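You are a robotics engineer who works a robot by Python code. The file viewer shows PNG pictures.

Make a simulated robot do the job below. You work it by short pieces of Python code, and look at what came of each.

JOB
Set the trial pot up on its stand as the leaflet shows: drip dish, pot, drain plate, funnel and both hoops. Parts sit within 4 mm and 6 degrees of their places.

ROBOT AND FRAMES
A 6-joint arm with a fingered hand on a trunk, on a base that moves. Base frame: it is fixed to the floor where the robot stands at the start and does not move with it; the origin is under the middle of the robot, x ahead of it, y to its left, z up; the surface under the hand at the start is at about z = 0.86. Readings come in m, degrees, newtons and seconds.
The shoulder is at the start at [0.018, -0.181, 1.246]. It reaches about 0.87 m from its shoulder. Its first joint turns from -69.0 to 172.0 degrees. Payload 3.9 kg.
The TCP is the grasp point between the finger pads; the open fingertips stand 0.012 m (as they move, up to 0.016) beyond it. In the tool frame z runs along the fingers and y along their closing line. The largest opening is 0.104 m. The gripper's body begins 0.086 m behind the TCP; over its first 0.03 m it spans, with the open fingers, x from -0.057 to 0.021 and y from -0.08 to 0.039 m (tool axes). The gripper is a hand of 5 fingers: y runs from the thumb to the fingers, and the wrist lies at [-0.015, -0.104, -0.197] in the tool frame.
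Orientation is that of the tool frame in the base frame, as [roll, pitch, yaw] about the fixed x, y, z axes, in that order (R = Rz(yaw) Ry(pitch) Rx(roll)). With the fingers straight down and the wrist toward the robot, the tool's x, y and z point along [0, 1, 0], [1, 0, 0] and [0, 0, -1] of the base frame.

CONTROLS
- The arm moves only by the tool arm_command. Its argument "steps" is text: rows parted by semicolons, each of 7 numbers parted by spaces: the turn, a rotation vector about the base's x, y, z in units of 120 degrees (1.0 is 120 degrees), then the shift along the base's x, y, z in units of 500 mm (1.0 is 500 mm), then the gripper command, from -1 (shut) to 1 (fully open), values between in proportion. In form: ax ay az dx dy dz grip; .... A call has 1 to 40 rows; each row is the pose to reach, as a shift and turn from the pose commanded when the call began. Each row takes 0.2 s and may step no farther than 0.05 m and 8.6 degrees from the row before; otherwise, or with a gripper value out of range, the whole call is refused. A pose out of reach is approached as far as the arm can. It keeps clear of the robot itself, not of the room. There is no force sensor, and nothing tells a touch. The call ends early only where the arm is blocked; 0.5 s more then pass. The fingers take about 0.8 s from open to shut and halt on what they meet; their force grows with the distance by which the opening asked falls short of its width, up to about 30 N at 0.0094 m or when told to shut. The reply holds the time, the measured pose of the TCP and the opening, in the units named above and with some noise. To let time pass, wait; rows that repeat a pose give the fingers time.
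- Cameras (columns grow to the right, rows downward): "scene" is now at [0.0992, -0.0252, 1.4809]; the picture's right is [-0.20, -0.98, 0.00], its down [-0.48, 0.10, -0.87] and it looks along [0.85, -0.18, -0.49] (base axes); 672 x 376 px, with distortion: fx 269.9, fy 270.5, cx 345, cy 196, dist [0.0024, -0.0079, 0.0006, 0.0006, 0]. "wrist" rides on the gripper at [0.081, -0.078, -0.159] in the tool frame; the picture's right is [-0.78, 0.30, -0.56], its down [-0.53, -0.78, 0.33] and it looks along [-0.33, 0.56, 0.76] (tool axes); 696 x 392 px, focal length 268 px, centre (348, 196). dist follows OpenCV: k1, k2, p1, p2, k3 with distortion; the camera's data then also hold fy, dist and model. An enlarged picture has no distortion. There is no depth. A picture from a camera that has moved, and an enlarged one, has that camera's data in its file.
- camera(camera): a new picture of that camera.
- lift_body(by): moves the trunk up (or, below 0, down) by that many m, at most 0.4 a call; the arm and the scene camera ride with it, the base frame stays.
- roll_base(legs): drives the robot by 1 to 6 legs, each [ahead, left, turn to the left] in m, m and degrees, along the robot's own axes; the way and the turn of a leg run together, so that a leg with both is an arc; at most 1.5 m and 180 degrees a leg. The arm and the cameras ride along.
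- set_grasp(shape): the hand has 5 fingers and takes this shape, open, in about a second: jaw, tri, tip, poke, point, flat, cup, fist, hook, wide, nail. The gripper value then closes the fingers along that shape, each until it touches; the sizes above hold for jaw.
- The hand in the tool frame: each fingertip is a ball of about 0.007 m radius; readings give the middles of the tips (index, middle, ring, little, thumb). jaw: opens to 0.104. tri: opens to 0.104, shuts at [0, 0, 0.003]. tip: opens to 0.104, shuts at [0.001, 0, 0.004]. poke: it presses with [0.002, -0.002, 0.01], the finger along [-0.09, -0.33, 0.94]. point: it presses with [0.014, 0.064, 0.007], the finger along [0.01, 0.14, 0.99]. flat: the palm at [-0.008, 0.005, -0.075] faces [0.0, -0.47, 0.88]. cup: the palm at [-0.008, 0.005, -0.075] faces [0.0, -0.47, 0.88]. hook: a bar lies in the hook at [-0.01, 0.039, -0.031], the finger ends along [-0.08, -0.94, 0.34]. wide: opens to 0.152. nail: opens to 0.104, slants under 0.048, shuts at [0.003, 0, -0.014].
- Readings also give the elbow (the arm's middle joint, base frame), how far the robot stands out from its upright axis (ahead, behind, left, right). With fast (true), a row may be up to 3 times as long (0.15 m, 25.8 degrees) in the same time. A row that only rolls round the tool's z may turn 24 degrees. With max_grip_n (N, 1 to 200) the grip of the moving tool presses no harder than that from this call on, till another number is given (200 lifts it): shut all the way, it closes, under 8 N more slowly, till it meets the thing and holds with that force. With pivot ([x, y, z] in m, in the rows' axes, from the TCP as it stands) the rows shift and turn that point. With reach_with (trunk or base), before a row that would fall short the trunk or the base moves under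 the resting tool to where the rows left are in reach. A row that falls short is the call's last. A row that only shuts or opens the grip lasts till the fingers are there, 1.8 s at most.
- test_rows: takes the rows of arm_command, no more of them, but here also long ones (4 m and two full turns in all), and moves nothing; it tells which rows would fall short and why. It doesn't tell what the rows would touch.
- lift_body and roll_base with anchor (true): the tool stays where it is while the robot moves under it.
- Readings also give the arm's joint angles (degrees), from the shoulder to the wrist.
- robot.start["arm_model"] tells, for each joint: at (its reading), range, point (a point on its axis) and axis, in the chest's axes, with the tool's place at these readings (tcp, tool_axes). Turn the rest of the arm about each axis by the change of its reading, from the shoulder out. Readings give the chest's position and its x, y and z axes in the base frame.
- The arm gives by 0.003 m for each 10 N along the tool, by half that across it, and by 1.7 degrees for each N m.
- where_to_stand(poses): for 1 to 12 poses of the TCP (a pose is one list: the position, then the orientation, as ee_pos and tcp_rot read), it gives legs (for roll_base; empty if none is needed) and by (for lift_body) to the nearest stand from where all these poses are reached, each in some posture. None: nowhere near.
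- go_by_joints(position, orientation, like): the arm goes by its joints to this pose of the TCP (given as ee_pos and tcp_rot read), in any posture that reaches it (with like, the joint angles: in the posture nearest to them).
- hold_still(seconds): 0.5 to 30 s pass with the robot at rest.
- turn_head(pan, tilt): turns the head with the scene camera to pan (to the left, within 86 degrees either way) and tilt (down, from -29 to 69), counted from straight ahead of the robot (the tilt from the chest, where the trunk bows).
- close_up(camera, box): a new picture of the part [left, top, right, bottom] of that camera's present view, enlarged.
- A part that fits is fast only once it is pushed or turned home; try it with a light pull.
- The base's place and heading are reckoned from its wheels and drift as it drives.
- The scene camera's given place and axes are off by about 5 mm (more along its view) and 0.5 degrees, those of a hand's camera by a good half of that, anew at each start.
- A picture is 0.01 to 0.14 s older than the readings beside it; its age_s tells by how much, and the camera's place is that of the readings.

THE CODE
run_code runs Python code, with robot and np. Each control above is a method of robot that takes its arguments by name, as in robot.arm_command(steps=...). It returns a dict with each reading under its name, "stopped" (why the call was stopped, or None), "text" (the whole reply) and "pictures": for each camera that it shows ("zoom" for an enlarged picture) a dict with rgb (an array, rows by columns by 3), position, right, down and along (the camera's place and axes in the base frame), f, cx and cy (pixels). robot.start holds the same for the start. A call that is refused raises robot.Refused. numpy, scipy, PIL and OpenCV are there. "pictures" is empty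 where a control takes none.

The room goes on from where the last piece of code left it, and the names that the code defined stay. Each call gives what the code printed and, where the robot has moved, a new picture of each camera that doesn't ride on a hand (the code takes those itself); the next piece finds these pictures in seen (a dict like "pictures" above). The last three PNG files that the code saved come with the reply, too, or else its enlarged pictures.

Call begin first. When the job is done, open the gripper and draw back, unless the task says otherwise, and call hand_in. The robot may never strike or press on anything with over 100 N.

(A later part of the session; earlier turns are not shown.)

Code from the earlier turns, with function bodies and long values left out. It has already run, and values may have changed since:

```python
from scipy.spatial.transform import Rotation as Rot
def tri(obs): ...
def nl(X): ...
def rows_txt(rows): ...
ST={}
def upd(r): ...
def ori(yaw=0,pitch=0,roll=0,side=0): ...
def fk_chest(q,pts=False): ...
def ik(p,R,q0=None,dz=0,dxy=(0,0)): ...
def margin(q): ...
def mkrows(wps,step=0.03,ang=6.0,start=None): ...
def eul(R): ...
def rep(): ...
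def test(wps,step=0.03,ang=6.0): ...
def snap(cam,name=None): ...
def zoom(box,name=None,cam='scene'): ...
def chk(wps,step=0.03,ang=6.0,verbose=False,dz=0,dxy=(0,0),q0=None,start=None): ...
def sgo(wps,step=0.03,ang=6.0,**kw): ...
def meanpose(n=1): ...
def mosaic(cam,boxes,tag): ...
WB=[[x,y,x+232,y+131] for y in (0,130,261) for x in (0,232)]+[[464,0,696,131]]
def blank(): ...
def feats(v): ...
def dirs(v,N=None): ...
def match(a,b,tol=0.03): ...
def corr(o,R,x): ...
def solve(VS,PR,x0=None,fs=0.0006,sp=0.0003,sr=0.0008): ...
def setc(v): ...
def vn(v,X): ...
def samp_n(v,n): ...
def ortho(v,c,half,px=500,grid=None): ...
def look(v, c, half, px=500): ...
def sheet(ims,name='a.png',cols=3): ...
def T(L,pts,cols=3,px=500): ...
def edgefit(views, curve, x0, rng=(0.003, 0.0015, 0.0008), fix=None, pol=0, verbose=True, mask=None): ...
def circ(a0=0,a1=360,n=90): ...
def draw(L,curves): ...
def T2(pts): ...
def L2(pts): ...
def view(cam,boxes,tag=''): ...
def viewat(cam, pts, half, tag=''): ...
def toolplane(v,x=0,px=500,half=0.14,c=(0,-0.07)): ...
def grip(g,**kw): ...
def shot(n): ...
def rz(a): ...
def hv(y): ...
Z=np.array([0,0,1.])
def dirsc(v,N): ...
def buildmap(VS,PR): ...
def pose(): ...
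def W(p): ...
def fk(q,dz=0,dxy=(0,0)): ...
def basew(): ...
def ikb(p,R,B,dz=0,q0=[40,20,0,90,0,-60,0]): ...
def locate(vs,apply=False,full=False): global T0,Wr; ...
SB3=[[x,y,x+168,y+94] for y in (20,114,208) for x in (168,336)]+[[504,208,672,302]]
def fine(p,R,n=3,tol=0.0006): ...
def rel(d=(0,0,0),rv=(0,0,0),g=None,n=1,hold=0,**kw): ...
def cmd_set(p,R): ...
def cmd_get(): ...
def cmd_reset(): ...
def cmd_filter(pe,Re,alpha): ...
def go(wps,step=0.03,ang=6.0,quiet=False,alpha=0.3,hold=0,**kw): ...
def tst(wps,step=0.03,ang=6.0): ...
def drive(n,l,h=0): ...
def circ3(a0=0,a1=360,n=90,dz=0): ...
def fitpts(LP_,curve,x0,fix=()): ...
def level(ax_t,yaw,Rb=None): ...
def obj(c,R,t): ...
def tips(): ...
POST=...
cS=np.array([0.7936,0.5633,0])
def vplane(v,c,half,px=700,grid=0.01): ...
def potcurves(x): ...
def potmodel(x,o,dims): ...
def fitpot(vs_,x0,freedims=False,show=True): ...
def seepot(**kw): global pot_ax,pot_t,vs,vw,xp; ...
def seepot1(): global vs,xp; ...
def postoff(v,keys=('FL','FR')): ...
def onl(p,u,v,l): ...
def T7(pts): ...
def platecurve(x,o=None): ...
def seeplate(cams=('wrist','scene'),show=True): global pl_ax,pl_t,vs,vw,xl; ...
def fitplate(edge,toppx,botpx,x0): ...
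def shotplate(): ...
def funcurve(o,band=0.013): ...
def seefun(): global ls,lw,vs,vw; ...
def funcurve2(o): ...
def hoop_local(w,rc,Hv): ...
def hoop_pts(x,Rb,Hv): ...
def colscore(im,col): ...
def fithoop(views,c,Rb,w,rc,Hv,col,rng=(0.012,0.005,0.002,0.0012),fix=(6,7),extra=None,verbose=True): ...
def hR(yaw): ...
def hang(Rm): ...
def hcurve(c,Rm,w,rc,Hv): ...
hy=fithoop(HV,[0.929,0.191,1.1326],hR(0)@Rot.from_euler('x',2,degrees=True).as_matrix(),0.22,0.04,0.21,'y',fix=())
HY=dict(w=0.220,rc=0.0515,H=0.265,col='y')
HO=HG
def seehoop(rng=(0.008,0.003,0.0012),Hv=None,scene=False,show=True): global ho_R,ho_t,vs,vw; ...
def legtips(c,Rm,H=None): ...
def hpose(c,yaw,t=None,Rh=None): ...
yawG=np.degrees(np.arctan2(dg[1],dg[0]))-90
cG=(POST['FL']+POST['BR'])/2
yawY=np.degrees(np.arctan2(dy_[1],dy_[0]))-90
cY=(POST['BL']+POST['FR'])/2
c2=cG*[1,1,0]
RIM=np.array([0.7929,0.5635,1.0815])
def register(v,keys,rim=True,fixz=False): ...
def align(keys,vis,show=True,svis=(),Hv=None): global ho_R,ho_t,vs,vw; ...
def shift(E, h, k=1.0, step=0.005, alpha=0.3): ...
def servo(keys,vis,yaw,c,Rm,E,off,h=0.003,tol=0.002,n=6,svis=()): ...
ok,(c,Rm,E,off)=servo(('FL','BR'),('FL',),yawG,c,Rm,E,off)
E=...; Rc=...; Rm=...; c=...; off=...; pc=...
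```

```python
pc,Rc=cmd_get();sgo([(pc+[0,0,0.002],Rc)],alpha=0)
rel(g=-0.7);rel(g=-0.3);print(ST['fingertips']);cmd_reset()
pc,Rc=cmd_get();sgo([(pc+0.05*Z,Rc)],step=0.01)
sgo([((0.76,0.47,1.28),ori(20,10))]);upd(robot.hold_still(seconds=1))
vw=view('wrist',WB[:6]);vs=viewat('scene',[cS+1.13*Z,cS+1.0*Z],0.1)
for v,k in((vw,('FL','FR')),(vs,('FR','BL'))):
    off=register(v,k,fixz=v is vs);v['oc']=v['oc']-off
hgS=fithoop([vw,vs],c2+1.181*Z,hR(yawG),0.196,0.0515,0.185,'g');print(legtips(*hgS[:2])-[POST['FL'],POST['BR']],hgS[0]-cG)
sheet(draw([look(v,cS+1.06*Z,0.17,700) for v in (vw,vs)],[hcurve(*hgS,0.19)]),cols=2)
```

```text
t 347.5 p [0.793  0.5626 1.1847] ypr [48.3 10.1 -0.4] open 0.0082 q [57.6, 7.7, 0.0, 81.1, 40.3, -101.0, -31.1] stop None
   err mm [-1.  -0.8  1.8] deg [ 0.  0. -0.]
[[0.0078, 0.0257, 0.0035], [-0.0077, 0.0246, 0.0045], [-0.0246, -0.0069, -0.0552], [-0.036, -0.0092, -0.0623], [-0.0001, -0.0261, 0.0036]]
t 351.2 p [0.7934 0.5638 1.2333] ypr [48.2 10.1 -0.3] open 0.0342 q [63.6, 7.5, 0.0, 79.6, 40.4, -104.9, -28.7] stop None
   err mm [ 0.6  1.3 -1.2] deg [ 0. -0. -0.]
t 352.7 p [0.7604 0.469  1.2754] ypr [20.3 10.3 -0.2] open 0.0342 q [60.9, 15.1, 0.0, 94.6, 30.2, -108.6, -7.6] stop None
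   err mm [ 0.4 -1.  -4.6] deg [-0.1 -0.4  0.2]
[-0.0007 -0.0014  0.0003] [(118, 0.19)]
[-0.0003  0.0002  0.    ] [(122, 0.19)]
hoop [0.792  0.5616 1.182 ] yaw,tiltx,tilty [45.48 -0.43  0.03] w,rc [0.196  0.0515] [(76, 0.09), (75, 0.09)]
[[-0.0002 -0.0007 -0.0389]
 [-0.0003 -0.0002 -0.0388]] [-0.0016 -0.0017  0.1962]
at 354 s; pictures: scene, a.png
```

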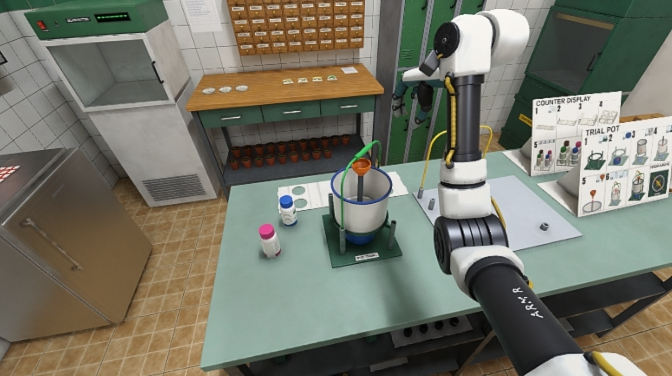

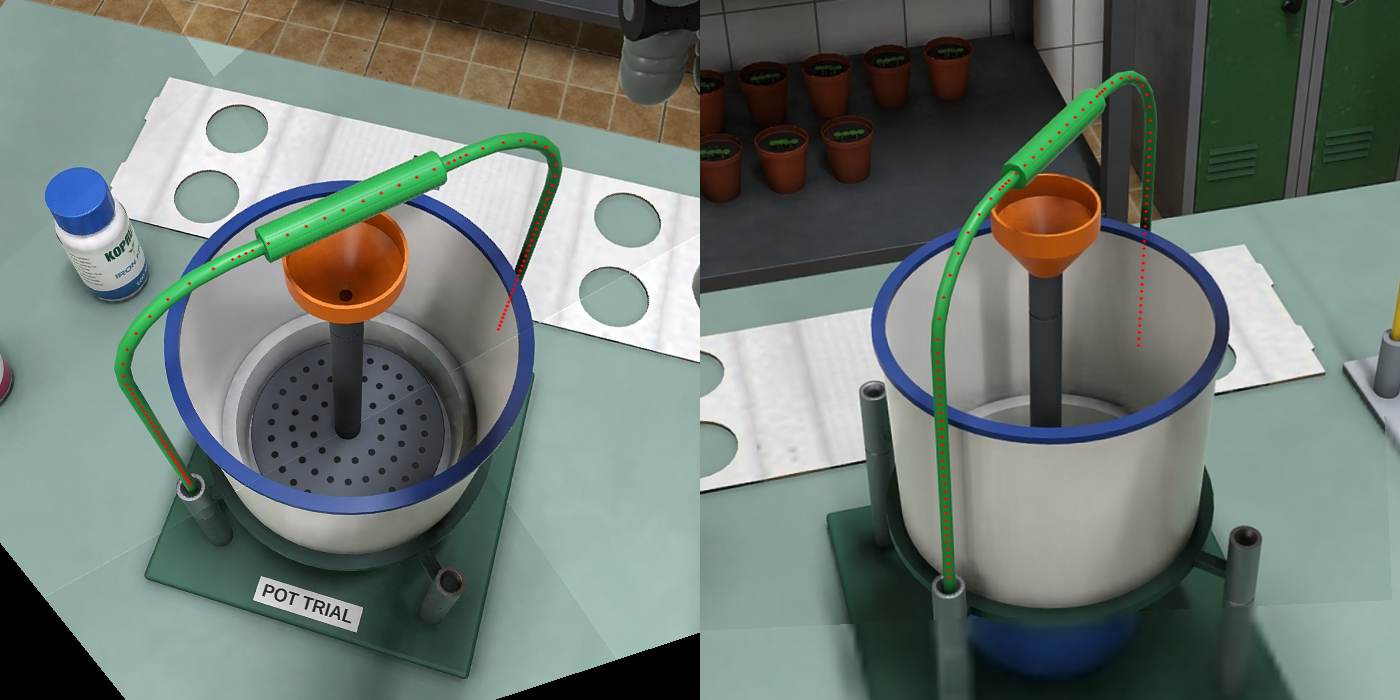

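```python
RY0=ori(2,15)
for B,c,yaw in [((0.158,0.42,0),(0.927,0.192,1.134),2),((0.158,0.42,0),(0.927,0.192,1.2),2),((0.158,0.42,0),(0.80,-0.09,1.275),-20),((0.158,0.42,0),(0.80,-0.09,1.275),yawY)]+[((0.158,0.84,0),c,yawY) for c in [(0.80,0.33,1.275),(0.88,0.44,1.275),c2+0.13*hv(yawY)+1.275*Z,c2+0.06*hv(yawY)+1.275*Z,c2+1.275*Z,c2+1.21*Z]]:
    q,e=ikb(np.array(c),ori(yaw,15),B);print(B,np.round(c,3),q.round(0),round(e,4))
sgo([((0.75,0.45,1.28),ori(5,15))])
drive(0.158,0.42)
upd(robot.turn_head(pan=0,tilt=42))
v=view('scene',SB3);locate([v],apply=True);print(basew());rep();blank()
```

```text
(0.158, 0.42, 0) [0.927 0.192 1.134] [ 65.   1.   0.  48.   3. -60.  -3.] 0.0
(0.158, 0.42, 0) [0.927 0.192 1.2  ] [ 71.   1.   0.  48.   3. -66.  -3.] 0.0
(0.158, 0.42, 0) [ 0.8   -0.09   1.275] [ 67.  30.   0.  67.  13. -83.   3.] 0.0
(0.158, 0.42, 0) [ 0.8   -0.09   1.275] [ 69.  22.   0.  61. -14. -84.  23.] 0.0
(0.158, 0.84, 0) [0.8   0.33  1.275] [ 69.  22.   0.  61. -14. -84.  23.] 0.0
(0.158, 0.84, 0) [0.88  0.44  1.275] [ 80.   7.   0.  38. -29. -74.  35.] 0.0
(0.158, 0.84, 0) [0.886 0.472 1.275] [ 80.   4.   0.  37. -31. -75.  37.] 0.0
(0.158, 0.84, 0) [0.836 0.521 1.275] [ 69.  -1.   0.  62. -34. -89.  32.] 0.0
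(0.158, 0.84, 0) [0.794 0.563 1.275] [ 63.  -6.   0.  76. -40. -96.  29.] 0.0
(0.158, 0.84, 0) [0.794 0.563 1.21 ] [ 55.  -7.   0.  79. -40. -92.  32.] 0.0
t 354.7 p [0.7504 0.4508 1.2817] ypr [ 5.1 15.  -0.2] open 0.0342 q [56.5, 13.9, 0.0, 102.6, 17.6, -106.3, 1.4] stop None
   err mm [0.4 0.8 1.7] deg [-0.2 -0.   0. ]
base [0.1559 0.4273 0.8266] None
locate: n 246 inl 172 near inl 55 med near mrad 0.29 shift mm [-1.79 -0.73] deg -0.099 
[0.1579 0.4269 0.9255]
t 360.0 p [0.7553 0.1418 1.281 ] ypr [ 5.1 14.9 -0.2] open 0.0342 q [56.5, 13.9, 0.0, 102.5, 17.6, -106.4, 1.3] stop None
at 360 s; pictures: scene, a.png
```

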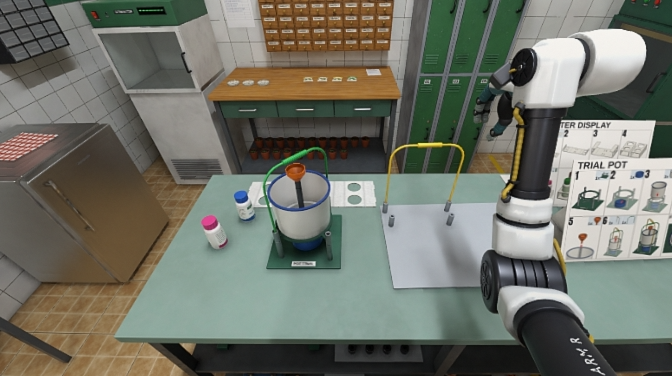

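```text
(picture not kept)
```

```python
HO=HY;RG=ori(2.0,14);hc=hy[0];gG=hc-RG@[0,0,0.001]
sgo([((0.88,0.18,1.23),RG,-0.35),(gG+0.045*Z-0.006*hv(2),RG,-0.35)]);upd(robot.hold_still(seconds=0.5))
vw=view('wrist',WB[:6]);vs=viewat('scene',[hc-0.05*Z,hc-0.16*Z],0.1)
h2=fithoop([vw],hy[0],hy[1],0.22,0.0515,0.21,'y',rng=(0.005,0.002,0.0012));h3=fithoop([vw,vs],hy[0],hy[1],0.22,0.0515,0.21,'y',rng=(0.005,0.002,0.0012))
hc=(hy[0]+h2[0])/2;gG=hc-RG@[0,-0.0015,0.001]
sgo([(gG,RG)],step=0.008);p,R=pose();print('handle in tool',R.T@(hc-p),ST['fingertips'])
vw=viewat('wrist',hc,0.04)
sheet([look(vw,hc,0.05,600)],cols=1)
```

```text
t 362.2 p [0.9194 0.193  1.1808] ypr [ 2.1 13.6  0.2] open 0.0332 q [67.4, 1.6, 0.0, 52.6, 2.6, -69.0, -2.1] stop None
   err mm [-1.2  0.9  0.4] deg [0.2 0.4 0.1]
hoop [0.9277 0.1917 1.1346] yaw,tiltx,tilty [2.15 1.39 0.01] w,rc [0.22   0.0515] [(80, 0.01)]
hoop [0.9281 0.1919 1.1336] yaw,tiltx,tilty [ 1.86  1.41 -0.  ] w,rc [0.22   0.0515] [(80, 0.01), (51, 0.09)]
t 364.3 p [0.928  0.1936 1.1351] ypr [ 2.  14.2  0.1] open 0.0332 q [65.0, 1.8, 0.0, 48.4, 3.0, -62.0, -2.5] stop None
   err mm [-0.5  1.5 -0.7] deg [ 0.1 -0.2  0. ]
handle in tool [-0.0015 -0.0009  0.0004] [[0.0087, 0.0241, 0.004], [-0.0086, 0.0238, 0.0037], [-0.0246, -0.0069, -0.0552], [-0.036, -0.0092, -0.0623], [0.0, -0.0251, 0.0037]]
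at 364 s; pictures: scene, a.png
```

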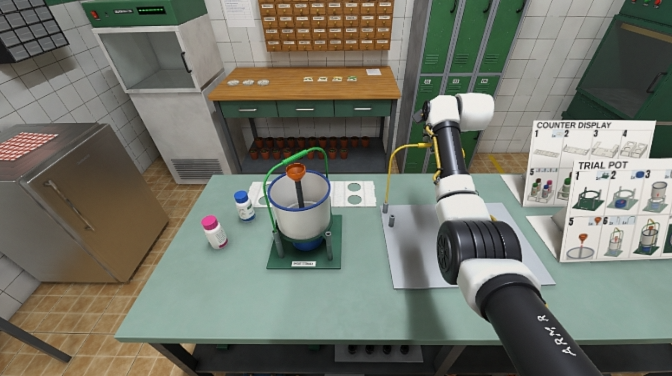

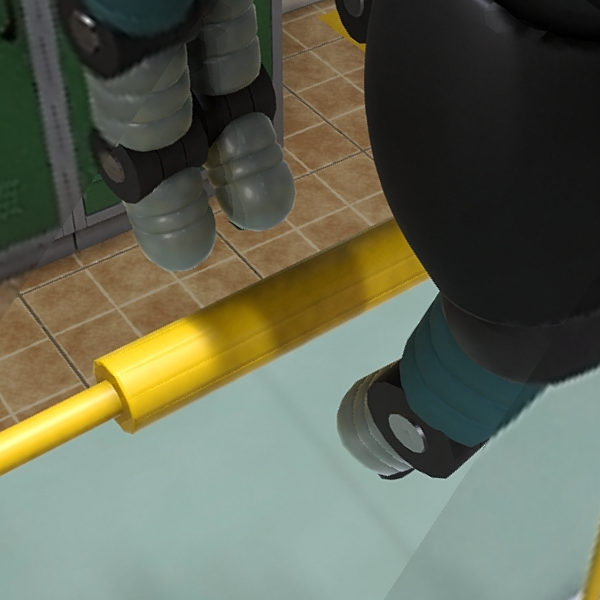

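```python
grip(-0.6,max_grip_n=7);grip(-1,max_grip_n=7);print(ST['opening'],ST['fingertips'])
p,R=pose();ho_t=R.T@(hc-p);ho_R=R.T@hy[1]
pc,Rc=cmd_get();sgo([(pc+0.012*Z,Rc)],step=0.003);c,Rm=seehoop(Hv=0.22,show=False)
assert abs(ho_t[2])<0.005
pc,Rc=cmd_get();sgo([(pc+0.055*Z,Rc)],step=0.005);upd(robot.hold_still(seconds=1));c,Rm=seehoop(Hv=0.25,show=False)
tp=legtips(c,Rm);vw_=viewat('wrist',tp,0.03);vs_=viewat('scene',tp[0],0.03)
marks=[c+Rm@[s*HO['w']/2,0,-h] for s in(1,-1) for h in(0.255,0.26,0.265,0.27)]
sheet(draw([look(vw,c-0.1*Z,0.19,400)],[hcurve(c,Rm,0.22,0.0515,0.26)])+draw([look(vw_,tp[0],0.02,400),look(vw_,tp[1],0.02,400),look(vs_,tp[0],0.02,400)],[np.array(marks)]),cols=4)
```

```text
0.0085 [[0.0092, 0.0123, 0.0036], [-0.0081, 0.0127, 0.004], [-0.025, -0.0072, -0.0592], [-0.0356, -0.0088, -0.0647], [-0.0005, -0.0103, 0.0034]]
t 367.8 p [0.928  0.1927 1.1469] ypr [ 2.  14.1  0.1] open 0.0085 q [66.0, 1.7, 0.0, 48.6, 2.9, -63.2, -2.4] stop None
   err mm [-0.4  0.2 -0.7] deg [ 0.1 -0.   0. ]
hoop [0.9275 0.1922 1.146 ] yaw,tiltx,tilty [2.26 1.33 0.08] w,rc [0.22   0.0515] [(82, 0.01)]
  in hand [-0.0004 -0.0007  0.0008] [ 0.24 15.43  0.12] 0.0085 [[0.0092, 0.0123, 0.0036], [-0.0091, 0.0124, 0.0044], [-0.0004, -0.0119, 0.0029]]
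t 370.7 p [0.9275 0.1918 1.2022] ypr [ 2.  14.1  0.1] open 0.0085 q [71.4, 1.8, 0.0, 48.2, 2.8, -68.2, -2.3] stop None
   err mm [-0.7 -0.8 -0.2] deg [ 0. -0.  0.]
hoop [0.9277 0.1893 1.199 ] yaw,tiltx,tilty [ 2.39  1.79 -0.27] w,rc [0.22   0.0515] [(82, 0.01)]
  in hand [-0.0026 -0.0013  0.0022] [ 0.38 15.99 -0.27] 0.0085 [[0.0092, 0.0123, 0.0036], [-0.0091, 0.0124, 0.0044], [-0.0004, -0.0119, 0.0029]]
at 372 s; pictures: scene, a.png
```

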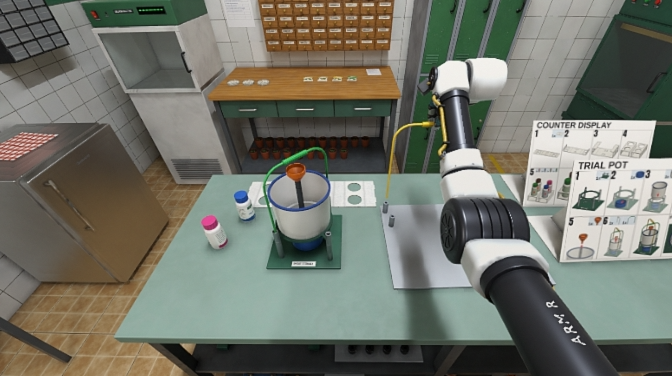

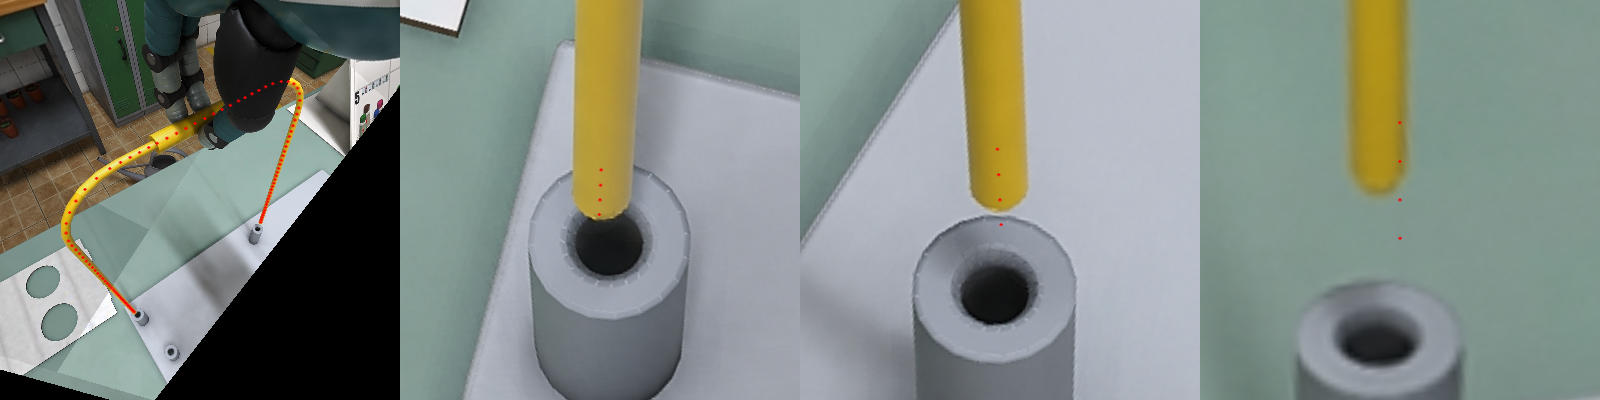

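```python
sgo([hpose((0.90,0.18,1.25),2),hpose((0.82,0.13,1.28),-10)],step=0.012,ang=2)
sgo([hpose((0.80,0.10,1.28),yawY)],step=0.012,ang=2);seehoop(show=False)
drive(0.158,0.64);rep()
p,R=pose();sgo([hpose((0.80,0.12,1.28),yawY)],step=0.012,ang=2)
drive(0.158,0.84)
upd(robot.turn_head(pan=-18,tilt=42))
v=view('scene',SB3);locate([v],apply=True);print(basew());rep()
seehoop(scene=True)
```

```text
t 374.8 p [0.8211 0.1319 1.2833] ypr [-10.5  15.8  -0. ] open 0.0079 q [63.1, 6.1, 0.0, 83.7, -3.1, -94.1, 5.5] stop None
   err mm [-0.  -0.5  0.8] deg [ 0.2  0.2 -0.1]
t 378.8 p [0.8026 0.101  1.2819] ypr [-44.8  15.7  -0.3] open 0.0081 q [65.0, -0.2, 0.0, 74.3, -35.5, -95.3, 27.9] stop None
   err mm [ 0.3 -0.4 -0.6] deg [0.1 0.3 0.1]
hoop [0.8007 0.1012 1.2828] yaw,tiltx,tilty [-43.4   -0.26   1.32] w,rc [0.22   0.0515] [(81, 0.01)]
  in hand [-0.0012 -0.0012 -0.0013] [ 1.53 15.43  0.61] 0.0081 [[0.0082, 0.0115, 0.0034], [-0.0082, 0.0124, 0.0027], [-0.0004, -0.0116, 0.0035]]
base [0.1632 0.6355 0.8255] None
t 382.0 p [0.804  0.3145 1.2821] ypr [-44.8  15.8  -0.4] open 0.0082 q [65.0, -0.4, 0.0, 74.3, -35.6, -95.3, 27.9] stop None
t 385.8 p [0.8004 0.117  1.2801] ypr [-46.   15.6   1. ] open 0.0082 q [68.8, 22.9, 0.0, 62.6, -14.0, -84.5, 24.4] stop None
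   err mm [-1.6 -2.7  1. ] deg [-0.1 -0.1  0.4]
base [0.1532 0.8352 0.9255] None
locate: n 145 inl 83 near inl 7 med near mrad 0.32 shift mm [-1.88  0.44] deg -0.116 
[0.1545 0.8336 1.0415]
t 390.3 p [0.7956 0.3168 1.2812] ypr [-46.2  15.4   1.1] open 0.008 q [69.0, 22.9, 0.0, 62.2, -13.9, -84.5, 24.4] stop None
hoop [0.7938 0.3154 1.2806] yaw,tiltx,tilty [-42.44   0.42  -0.83] w,rc [0.22   0.0515] [(82, 0.02)]
  in hand [-0.0023 -0.0004  0.0005] [ 3.55 15.85 -0.67] 0.008 [[0.009, 0.0109, 0.0041], [-0.0092, 0.0123, 0.0045], [0.0007, -0.0116, 0.0025]]
at 390 s; pictures: scene, a.png
```

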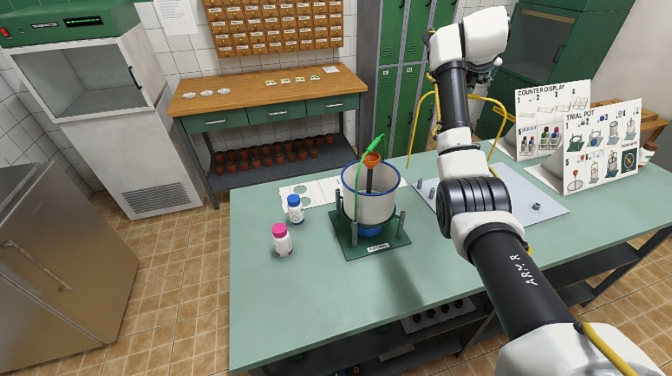

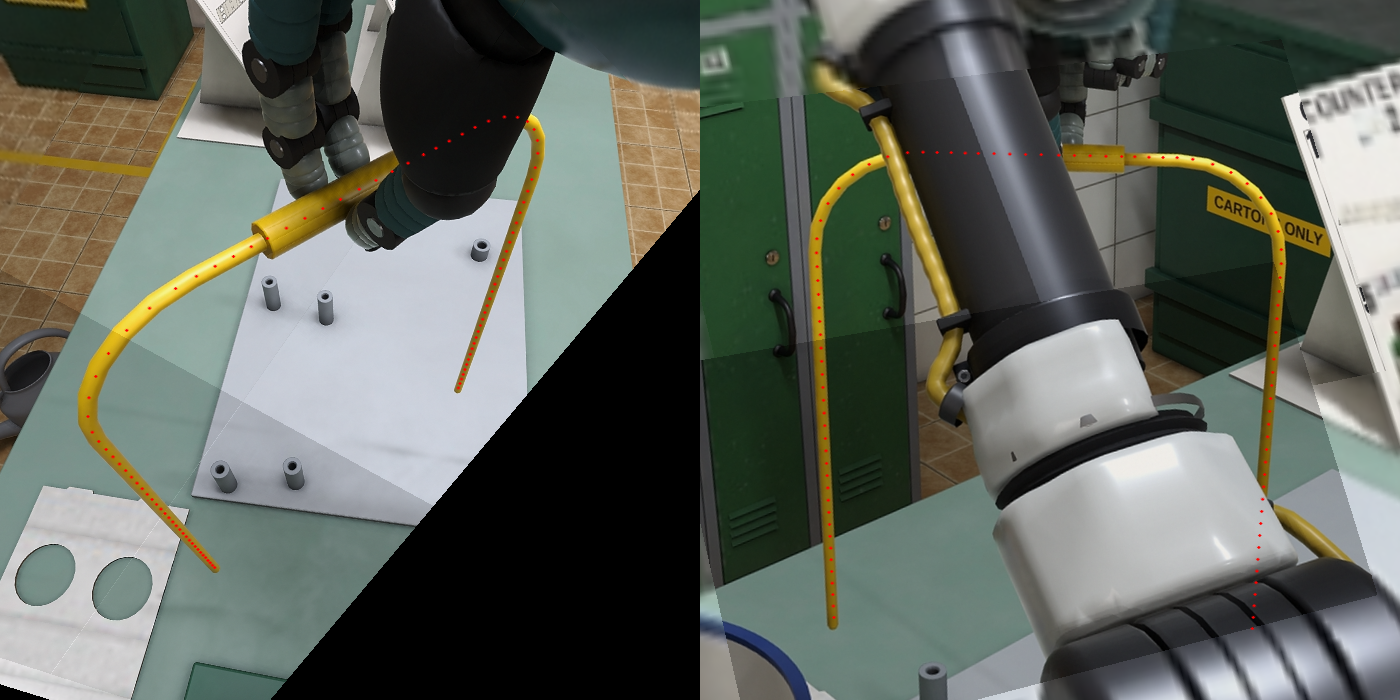

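```python
sgo([hpose((0.875,0.42,1.278),yawY),hpose(c2+0.13*hv(yawY)+1.278*Z,yawY)],step=0.01,ang=1.5)
c,Rm=seehoop(show=False);tp=legtips(c,Rm);print('lateral',(c-c2)@hv(yawY+90),(tp-c2)@hv(yawY+90),tp[:,2])
assert np.all(np.abs(np.abs((tp-c2)@hv(yawY+90))-0.11)<0.012)
sgo([hpose(c2+1.276*Z,yawY)],step=0.008,ang=1.5);upd(robot.hold_still(seconds=0.5))
c,Rm,E,off=align(('BL','FR'),('BL',),svis=('BL','FR'))
```

```text
t 394.6 p [0.89   0.4732 1.2774] ypr [-47.9  16.    0.4] open 0.0053 q [81.6, 3.4, 0.0, 33.4, -35.5, -75.2, 42.5] stop None
   err mm [ 2.  -0.  -1.2] deg [-0.  -0.2  0.3]
hoop [0.8876 0.4743 1.2754] yaw,tiltx,tilty [-45.81  -2.2   -1.73] w,rc [0.22   0.0515] [(82, 0.01)]
  in hand [-0.0011 -0.0029  0.0012] [ 2.02 13.81 -1.88] 0.0053 [[0.009, 0.0109, 0.0041], [-0.0098, 0.0123, 0.0039], [0.0002, -0.0119, 0.0037]]
lateral 0.0026542929459803534 [ 0.1203 -0.0995] [1.0141 1.0075]
t 398.4 p [0.7965 0.5647 1.2784] ypr [-46.4  13.8  -1.6] open 0.0059 q [65.9, -6.8, 0.0, 71.1, -42.3, -97.8, 30.8] stop None
   err mm [0.3 2.5 0.6] deg [-0.1  0.2 -0.2]
hoop [0.793  0.5626 1.2762] yaw,tiltx,tilty [-42.99   0.5    0.57] w,rc [0.22   0.0515] [(80, 0.01)]
  in hand [-0.0037 -0.0018  0.002 ] [ 3.89 14.06 -2.04] 0.0059
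[-0.0012 -0.0002 -0.0013] [(82, 0.11)]
tip - post (mm) {'BL': [-5.5, 1.0, 25.6], 'FR': [-0.5, -2.7, 27.8]}
at 399 s; pictures: scene, a.png
```

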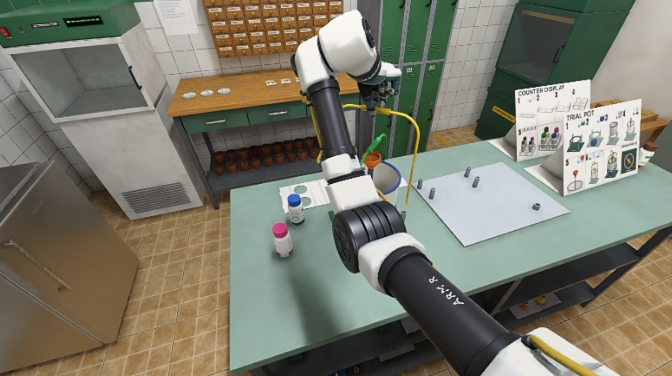

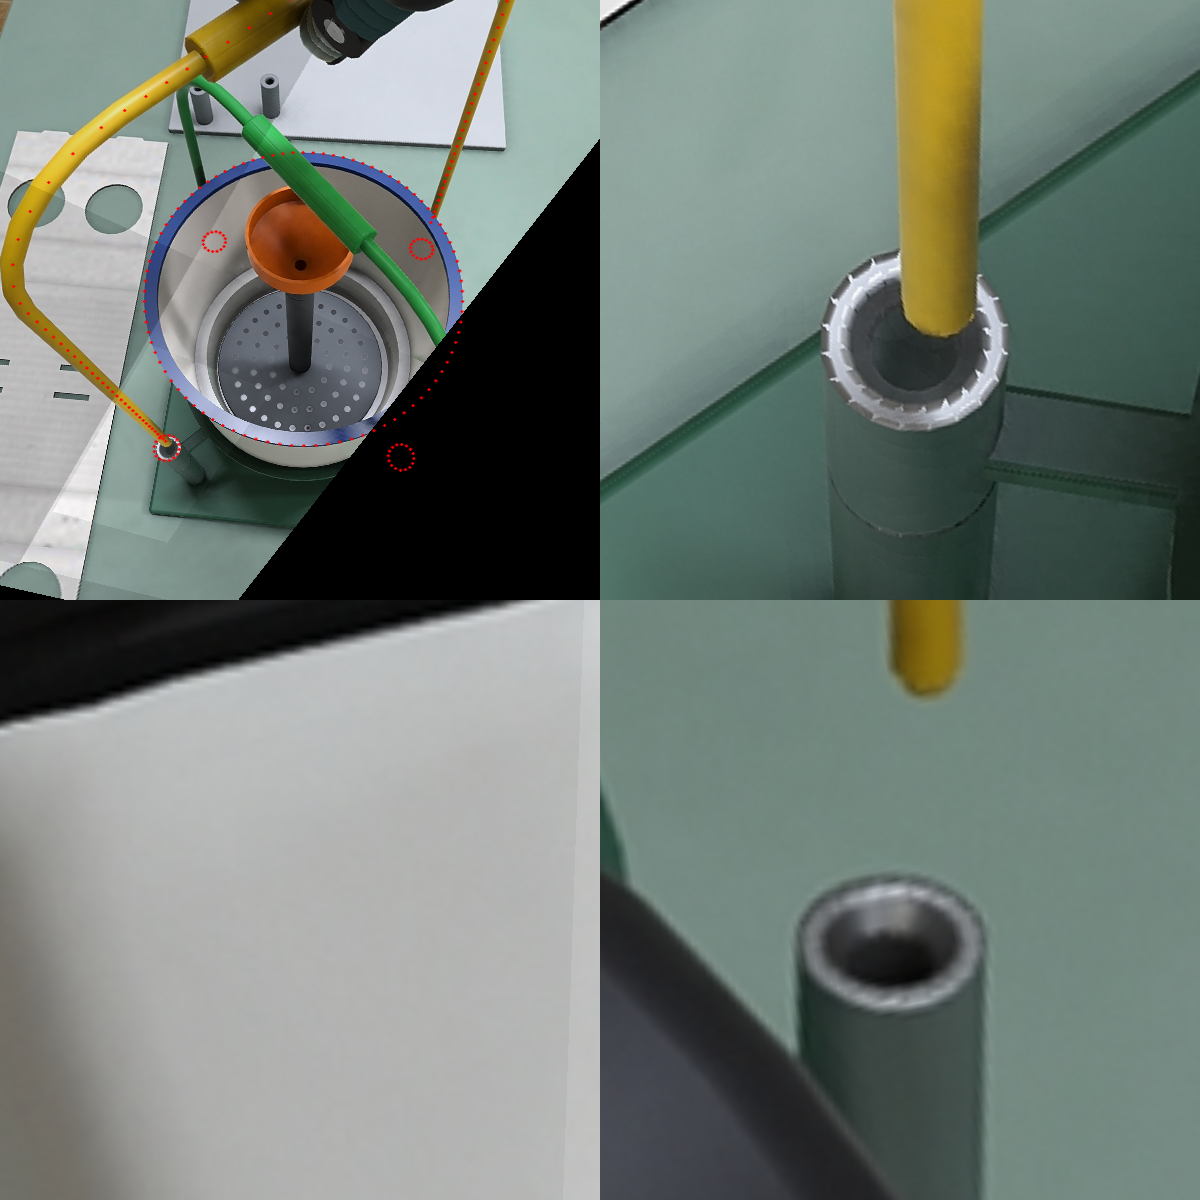

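```python
KY=('BL','FR')
ok,(c,Rm,E,off)=servo(KY,('BL',),yawY,c,Rm,E,off,h=0.0035,tol=0.0027,n=8)
print(ok)
if ok:
    pc,Rc=cmd_get();p,R=pose();d=0.5*((p-E.mean(0))+(pc-0.5*E.mean(0)))-pc;d[2]=0;h=E[:,2].mean();print(d)
    sgo([(pc+d-0.003*Z,Rc),(pc+d-(h+0.007)*Z,Rc)],step=0.004,alpha=0)
c,Rm,E,off=align(KY,('BL',),svis=('FR',),Hv=0.24)
```

```text
hoop [0.7928 0.5635 1.2539] yaw,tiltx,tilty [-44.5   -0.27   0.35] w,rc [0.22   0.0515] [(76, 0.01)]
  in hand [-0.0014 -0.0014  0.0003] [ 3.87 13.92 -1.8 ] 0.0059
[-0.0003 -0.0013 -0.001 ] [(85, 0.14)]
tip - post (mm) {'BL': [-1.2, -0.7, 3.4], 'FR': [-0.4, -0.4, 4.7]}
True
[0.0001 0.     0.    ]
t 401.3 p [0.7936 0.5648 1.2444] ypr [-48.   14.3  -1.2] open 0.0059 q [61.1, -7.4, 0.0, 73.1, -44.0, -95.5, 33.7] stop None
   err mm [-2.1  0.4  0.4] deg [-0.1 -0.   0.1]
hoop [0.7925 0.5637 1.2435] yaw,tiltx,tilty [-44.45  -0.19   0.23] w,rc [0.22   0.0515] [(76, 0.02)]
  in hand [-0.0015 -0.0002  0.0009] [ 3.92 14.   -1.94] 0.0059
[-0.0008 -0.001   0.0002] [(77, 0.11)]
tip - post (mm) {'BL': [-0.9, -0.0, -7.9], 'FR': [0.0, 0.2, -7.0]}
at 401 s; pictures: scene, a.png
```

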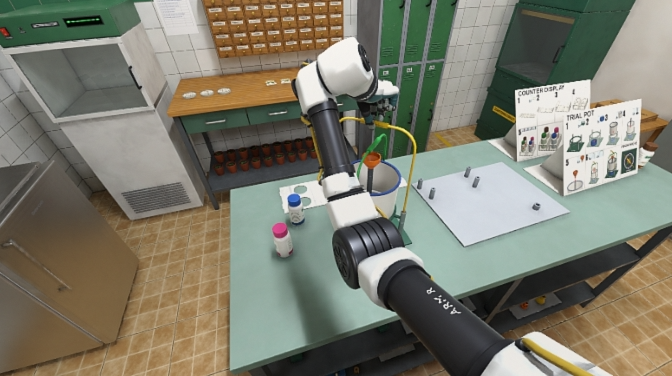

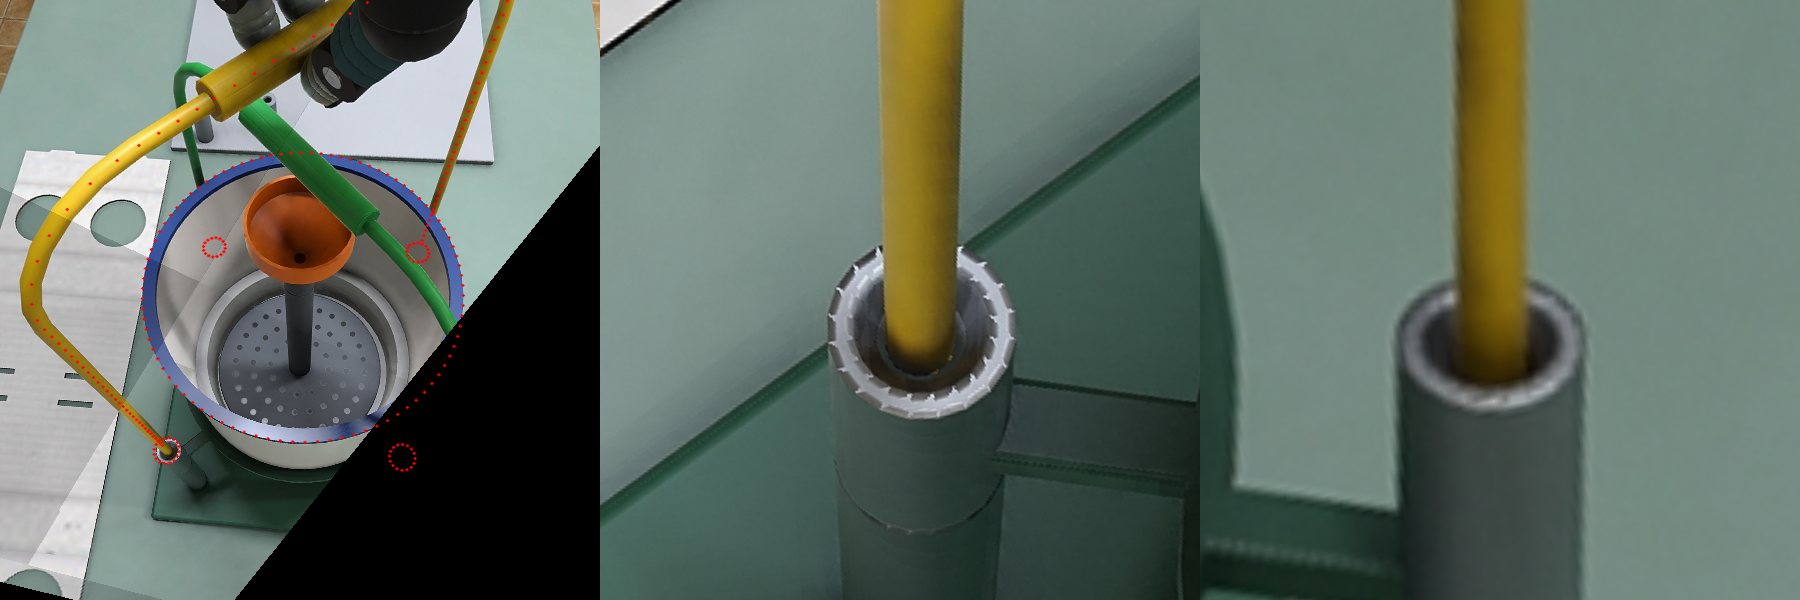

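```python
pc,Rc=cmd_get()
sgo([(pc+[0.0005,0,-0.026],Rc)],step=0.004,alpha=0)
c,Rm,E,off=align(KY,('BL',),Hv=0.22,show=False);print(c-cY)
for i in range(2):
    pc,Rc=cmd_get();sgo([(pc+[0,0,-0.004],Rc)],step=0.002,alpha=0)
    c,Rm,E,off=align(KY,('BL',),svis=('FR',),Hv=0.215,show=(i==1));print(c-cY)
```

```text
t 403.0 p [0.7952 0.565  1.2172] ypr [-48.   14.3  -1.2] open 0.0084 q [57.7, -7.5, 0.0, 73.9, -44.1, -93.4, 35.2] stop None
   err mm [-1.   0.7 -0.8] deg [-0.1 -0.   0.1]
hoop [0.7925 0.5645 1.2157] yaw,tiltx,tilty [-44.97  -0.     0.3 ] w,rc [0.22   0.0515] [(73, 0.05)]
  in hand [-0.0023 -0.0018  0.0011] [ 3.39 14.21 -1.73] 0.0084
[-0.0014 -0.0001 -0.0007] [(83, 0.13)]
tip - post (mm) {'BL': [-0.5, -0.4, -34.9], 'FR': [-1.0, 1.1, -33.8]}
[0.0003 0.0013 0.2306]
t 403.7 p [0.7954 0.5639 1.2121] ypr [-47.9  14.5  -1.3] open 0.0084 q [57.2, -7.4, 0.0, 74.0, -44.0, -93.1, 35.4] stop None
   err mm [-0.8 -0.4 -1.9] deg [-0.3 -0.1  0.1]
hoop [0.7935 0.5636 1.2113] yaw,tiltx,tilty [-44.96   0.13   0.32] w,rc [0.22   0.0515] [(72, 0.06)]
  in hand [-0.0016 -0.0013  0.0006] [ 3.41 14.53 -1.83] 0.0084
[-0.0008 -0.001  -0.0017] [(81, 0.14)]
tip - post (mm) {'BL': [-0.6, -0.0, -38.4], 'FR': [-1.0, 1.5, -37.2]}
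[0.0007 0.0014 0.2272]
t 404.5 p [0.7961 0.5646 1.2125] ypr [-48.   14.5  -1. ] open 0.0085 q [56.9, -7.5, 0.0, 74.1, -44.2, -92.8, 35.6] stop None
   err mm [-0.1  0.2  2.5] deg [-0.1 -0.3  0.1]
hoop [0.7919 0.5647 1.2127] yaw,tiltx,tilty [-44.79  -0.24   0.08] w,rc [0.22   0.0515] [(73, 0.04)]
  in hand [-0.003  -0.0028 -0.0009] [ 3.58 14.17 -1.81] 0.0085
[-0.0008 -0.0004  0.0004] [(81, 0.13)]
tip - post (mm) {'BL': [-0.3, 0.2, -38.7], 'FR': [-0.3, 1.3, -38.4]}
[-0.0008  0.0018  0.2265]
at 405 s; pictures: scene, a.png
```

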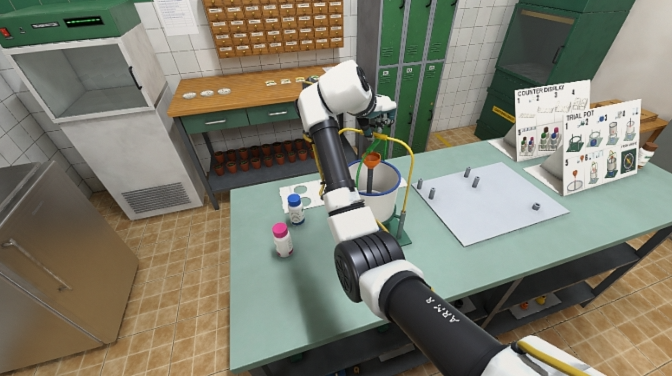

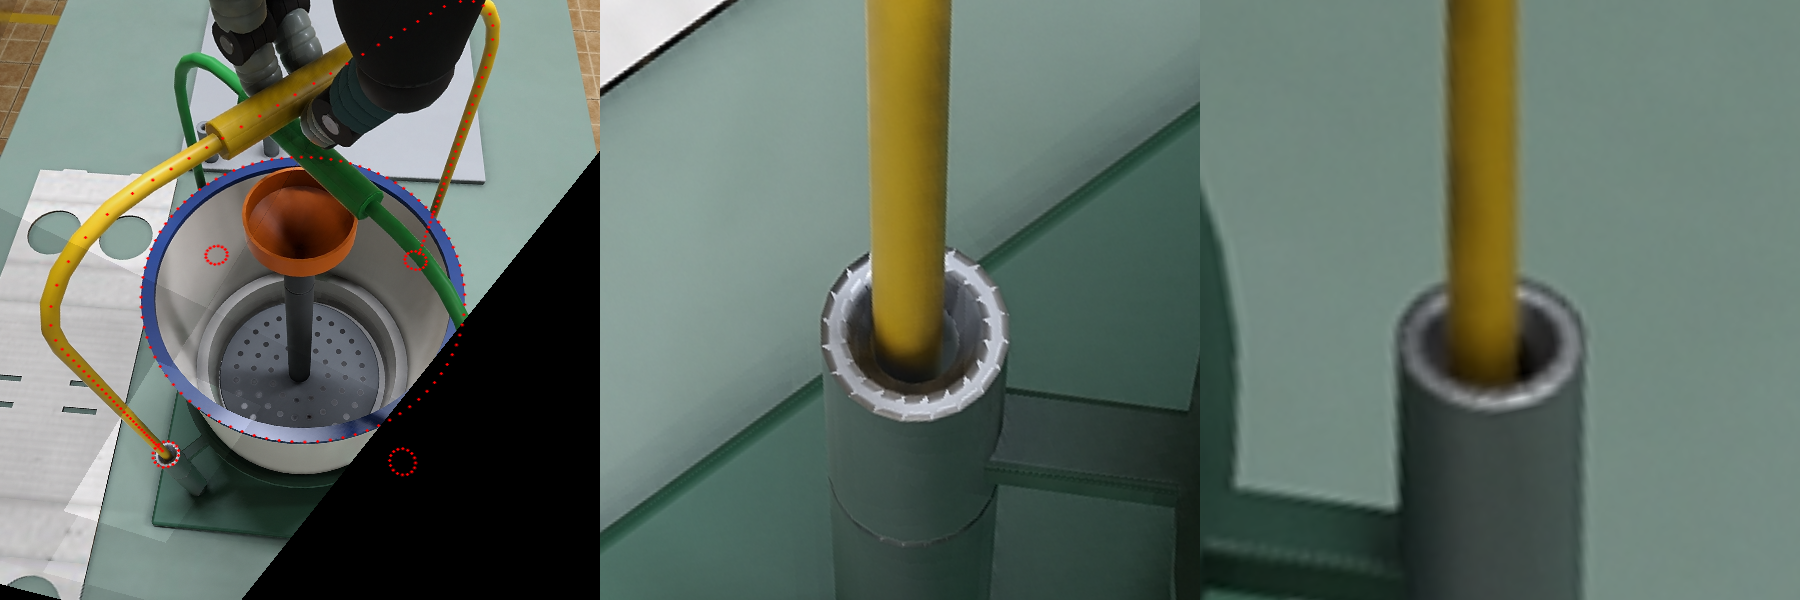

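```python
pc,Rc=cmd_get();sgo([(pc+[0,0,0.002],Rc)],alpha=0)
rel(g=-0.7);rel(g=-0.45);print(ST['fingertips']);cmd_reset()
pc,Rc=cmd_get();sgo([(pc+0.055*Z,Rc)],step=0.008)
sgo([((0.78,0.50,1.30),ori(-15,14)),((0.75,0.46,1.30),ori(20,12))]);upd(robot.hold_still(seconds=2))
def measure_hoops():
    global vw,vs,hgS,hyS
    vw=view('wrist',WB[:6]);vs=viewat('scene',[cS+1.15*Z,cS+1.0*Z],0.1)
    for v,k in((vw,('FL','FR')),(vs,('FR','BL'))):
        off=register(v,k,fixz=v is vs);v['oc']=v['oc']-off
    hgS=fithoop([vw,vs],c2+1.181*Z,hR(yawG),0.196,0.0515,0.185,'g');print('green tips',(legtips(*hgS[:2],0.235)-[POST['FL'],POST['BR']])*1e3,'handle',(hgS[0]-cG)*1e3)
    hyS=fithoop([vw,vs],c2+1.211*Z,hR(yawY),0.22,0.0515,0.215,'y');print('yellow tips',(legtips(*hyS[:2],0.265)-[POST['BL'],POST['FR']])*1e3,'handle',(hyS[0]-cY)*1e3)
    sheet([look(v,cS+1.06*Z,0.2,750) for v in (vw,vs)],cols=2)
measure_hoops()
```

```text
t 405.1 p [0.7952 0.5642 1.2129] ypr [-48.   14.4  -1.1] open 0.0085 q [57.2, -7.5, 0.0, 73.8, -44.1, -92.9, 35.5] stop None
   err mm [-0.9 -0.1  0.9] deg [-0.1 -0.2  0.1]
[[0.009, 0.021, 0.0033], [-0.0089, 0.0212, 0.004], [-0.0248, -0.0086, -0.0549], [-0.0358, -0.0088, -0.0621], [-0.0005, -0.0221, 0.0025]]
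t 409.0 p [0.7978 0.5638 1.2674] ypr [-48.   14.4  -1.1] open 0.0257 q [64.5, -7.2, 0.0, 71.1, -43.7, -96.7, 33.0] stop None
   err mm [ 2.3 -0.4 -0.3] deg [-0.  0.  0.]
t 411.9 p [0.7486 0.4585 1.2996] ypr [20. 12. -0.] open 0.0258 q [63.7, 32.2, 0.0, 87.0, 46.3, -103.7, -11.2] stop None
   err mm [-1.4 -1.5 -0.4] deg [-0. -0.  0.]
[ 0.0003 -0.0007 -0.0007] [(115, 0.33)]
[0.0005 0.0003 0.    ] [(112, 0.14)]
hoop [0.792  0.5614 1.1818] yaw,tiltx,tilty [45.37 -0.48 -0.03] w,rc [0.196  0.0515] [(72, 0.07), (64, 0.1)]
green tips [[ -8.6969   7.9634 -38.9229]
 [  8.0774  -8.6827 -39.0282]] handle [ -1.6141  -1.8412 196.0162]
hoop [0.7943 0.5628 1.2112] yaw,tiltx,tilty [-44.56   0.18  -0.07] w,rc [0.22   0.0515] [(83, 0.01), (94, 0.01)]
yellow tips [[  0.0254   0.0724 -39.4657]
 [  0.6736   0.5068 -39.7341]] handle [  0.7223  -0.5312 225.3986]
at 414 s; pictures: scene, a.png
```

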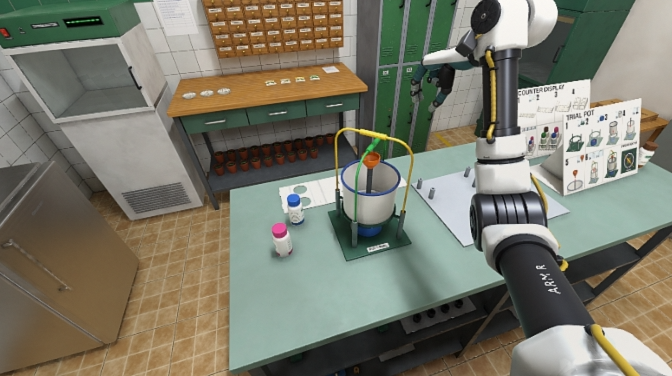

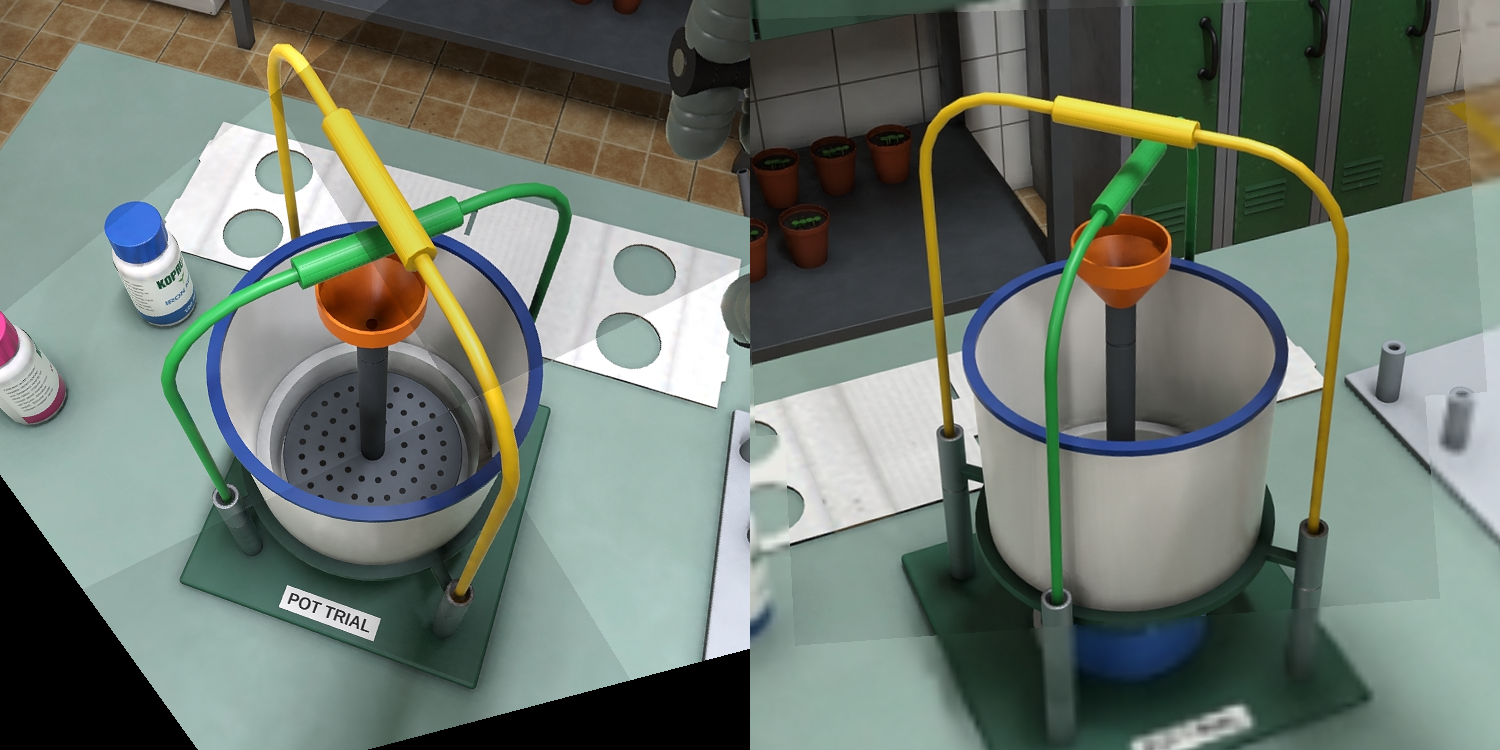

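```python
sgo([((0.76,0.38,1.26),ori(38,14))]);upd(robot.hold_still(seconds=5))
vb=viewat('wrist',[POST['BR'],cS+1.08*Z],0.04);vb['tiles']+=view('wrist',WB[:4])['tiles']
vs=viewat('scene',[cS+0.89*Z,cS+1.12*Z,POST['FR'],POST['BL']],0.07)
off=register(vs,('FR','BL'),fixz=True);vs['oc']=vs['oc']-off
print('dish bottom');edgefit([vs],circ(110,215,40),[0.7957,0.5627,0.8685,0.05],fix=[2,3],rng=(0.002,0.001))
print('funnel');x=edgefit([vs],funcurve2(vs['oc']),[0.7945,0.5645,1.1455,0,0],fix=[2],rng=(0.0015,0.0008));print(np.degrees(x[3:5]))
print('pot');edgefit([vs],circ(-115,70,60),[*RIM,0.0854],fix=[2,3],rng=(0.002,0.001))
sheet([look(vb,POST['BR'],0.04,600),look(vb,cS+1.05*Z,0.2,600),draw([look(vs,cS+0.9*Z,0.09,600)],[circ(110,215,20)([0.7936,0.5633,0.8685,0.05])[0]])[0]])
```

```text
t 415.1 p [0.7601 0.3792 1.2599] ypr [38.  13.9  0.2] open 0.0258 q [73.9, 38.5, 0.0, 55.3, 59.2, -100.2, -43.7] stop None
   err mm [ 0.1 -0.8 -0.1] deg [0.1 0.2 0. ]
[0.0007 0.0003 0.    ] [(113, 0.19)]
dish bottom
[0.7969 0.5621 0.8685 0.05  ] [(37, 0.1)]
funnel
[ 0.7937  0.5654  1.1455 -0.0012  0.0001] [(97, 0.08)]
[-0.0668  0.0037]
pot
[0.7929 0.5636 1.0815 0.0854] [(51, 0.09)]
at 420 s; pictures: scene, a.png
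```

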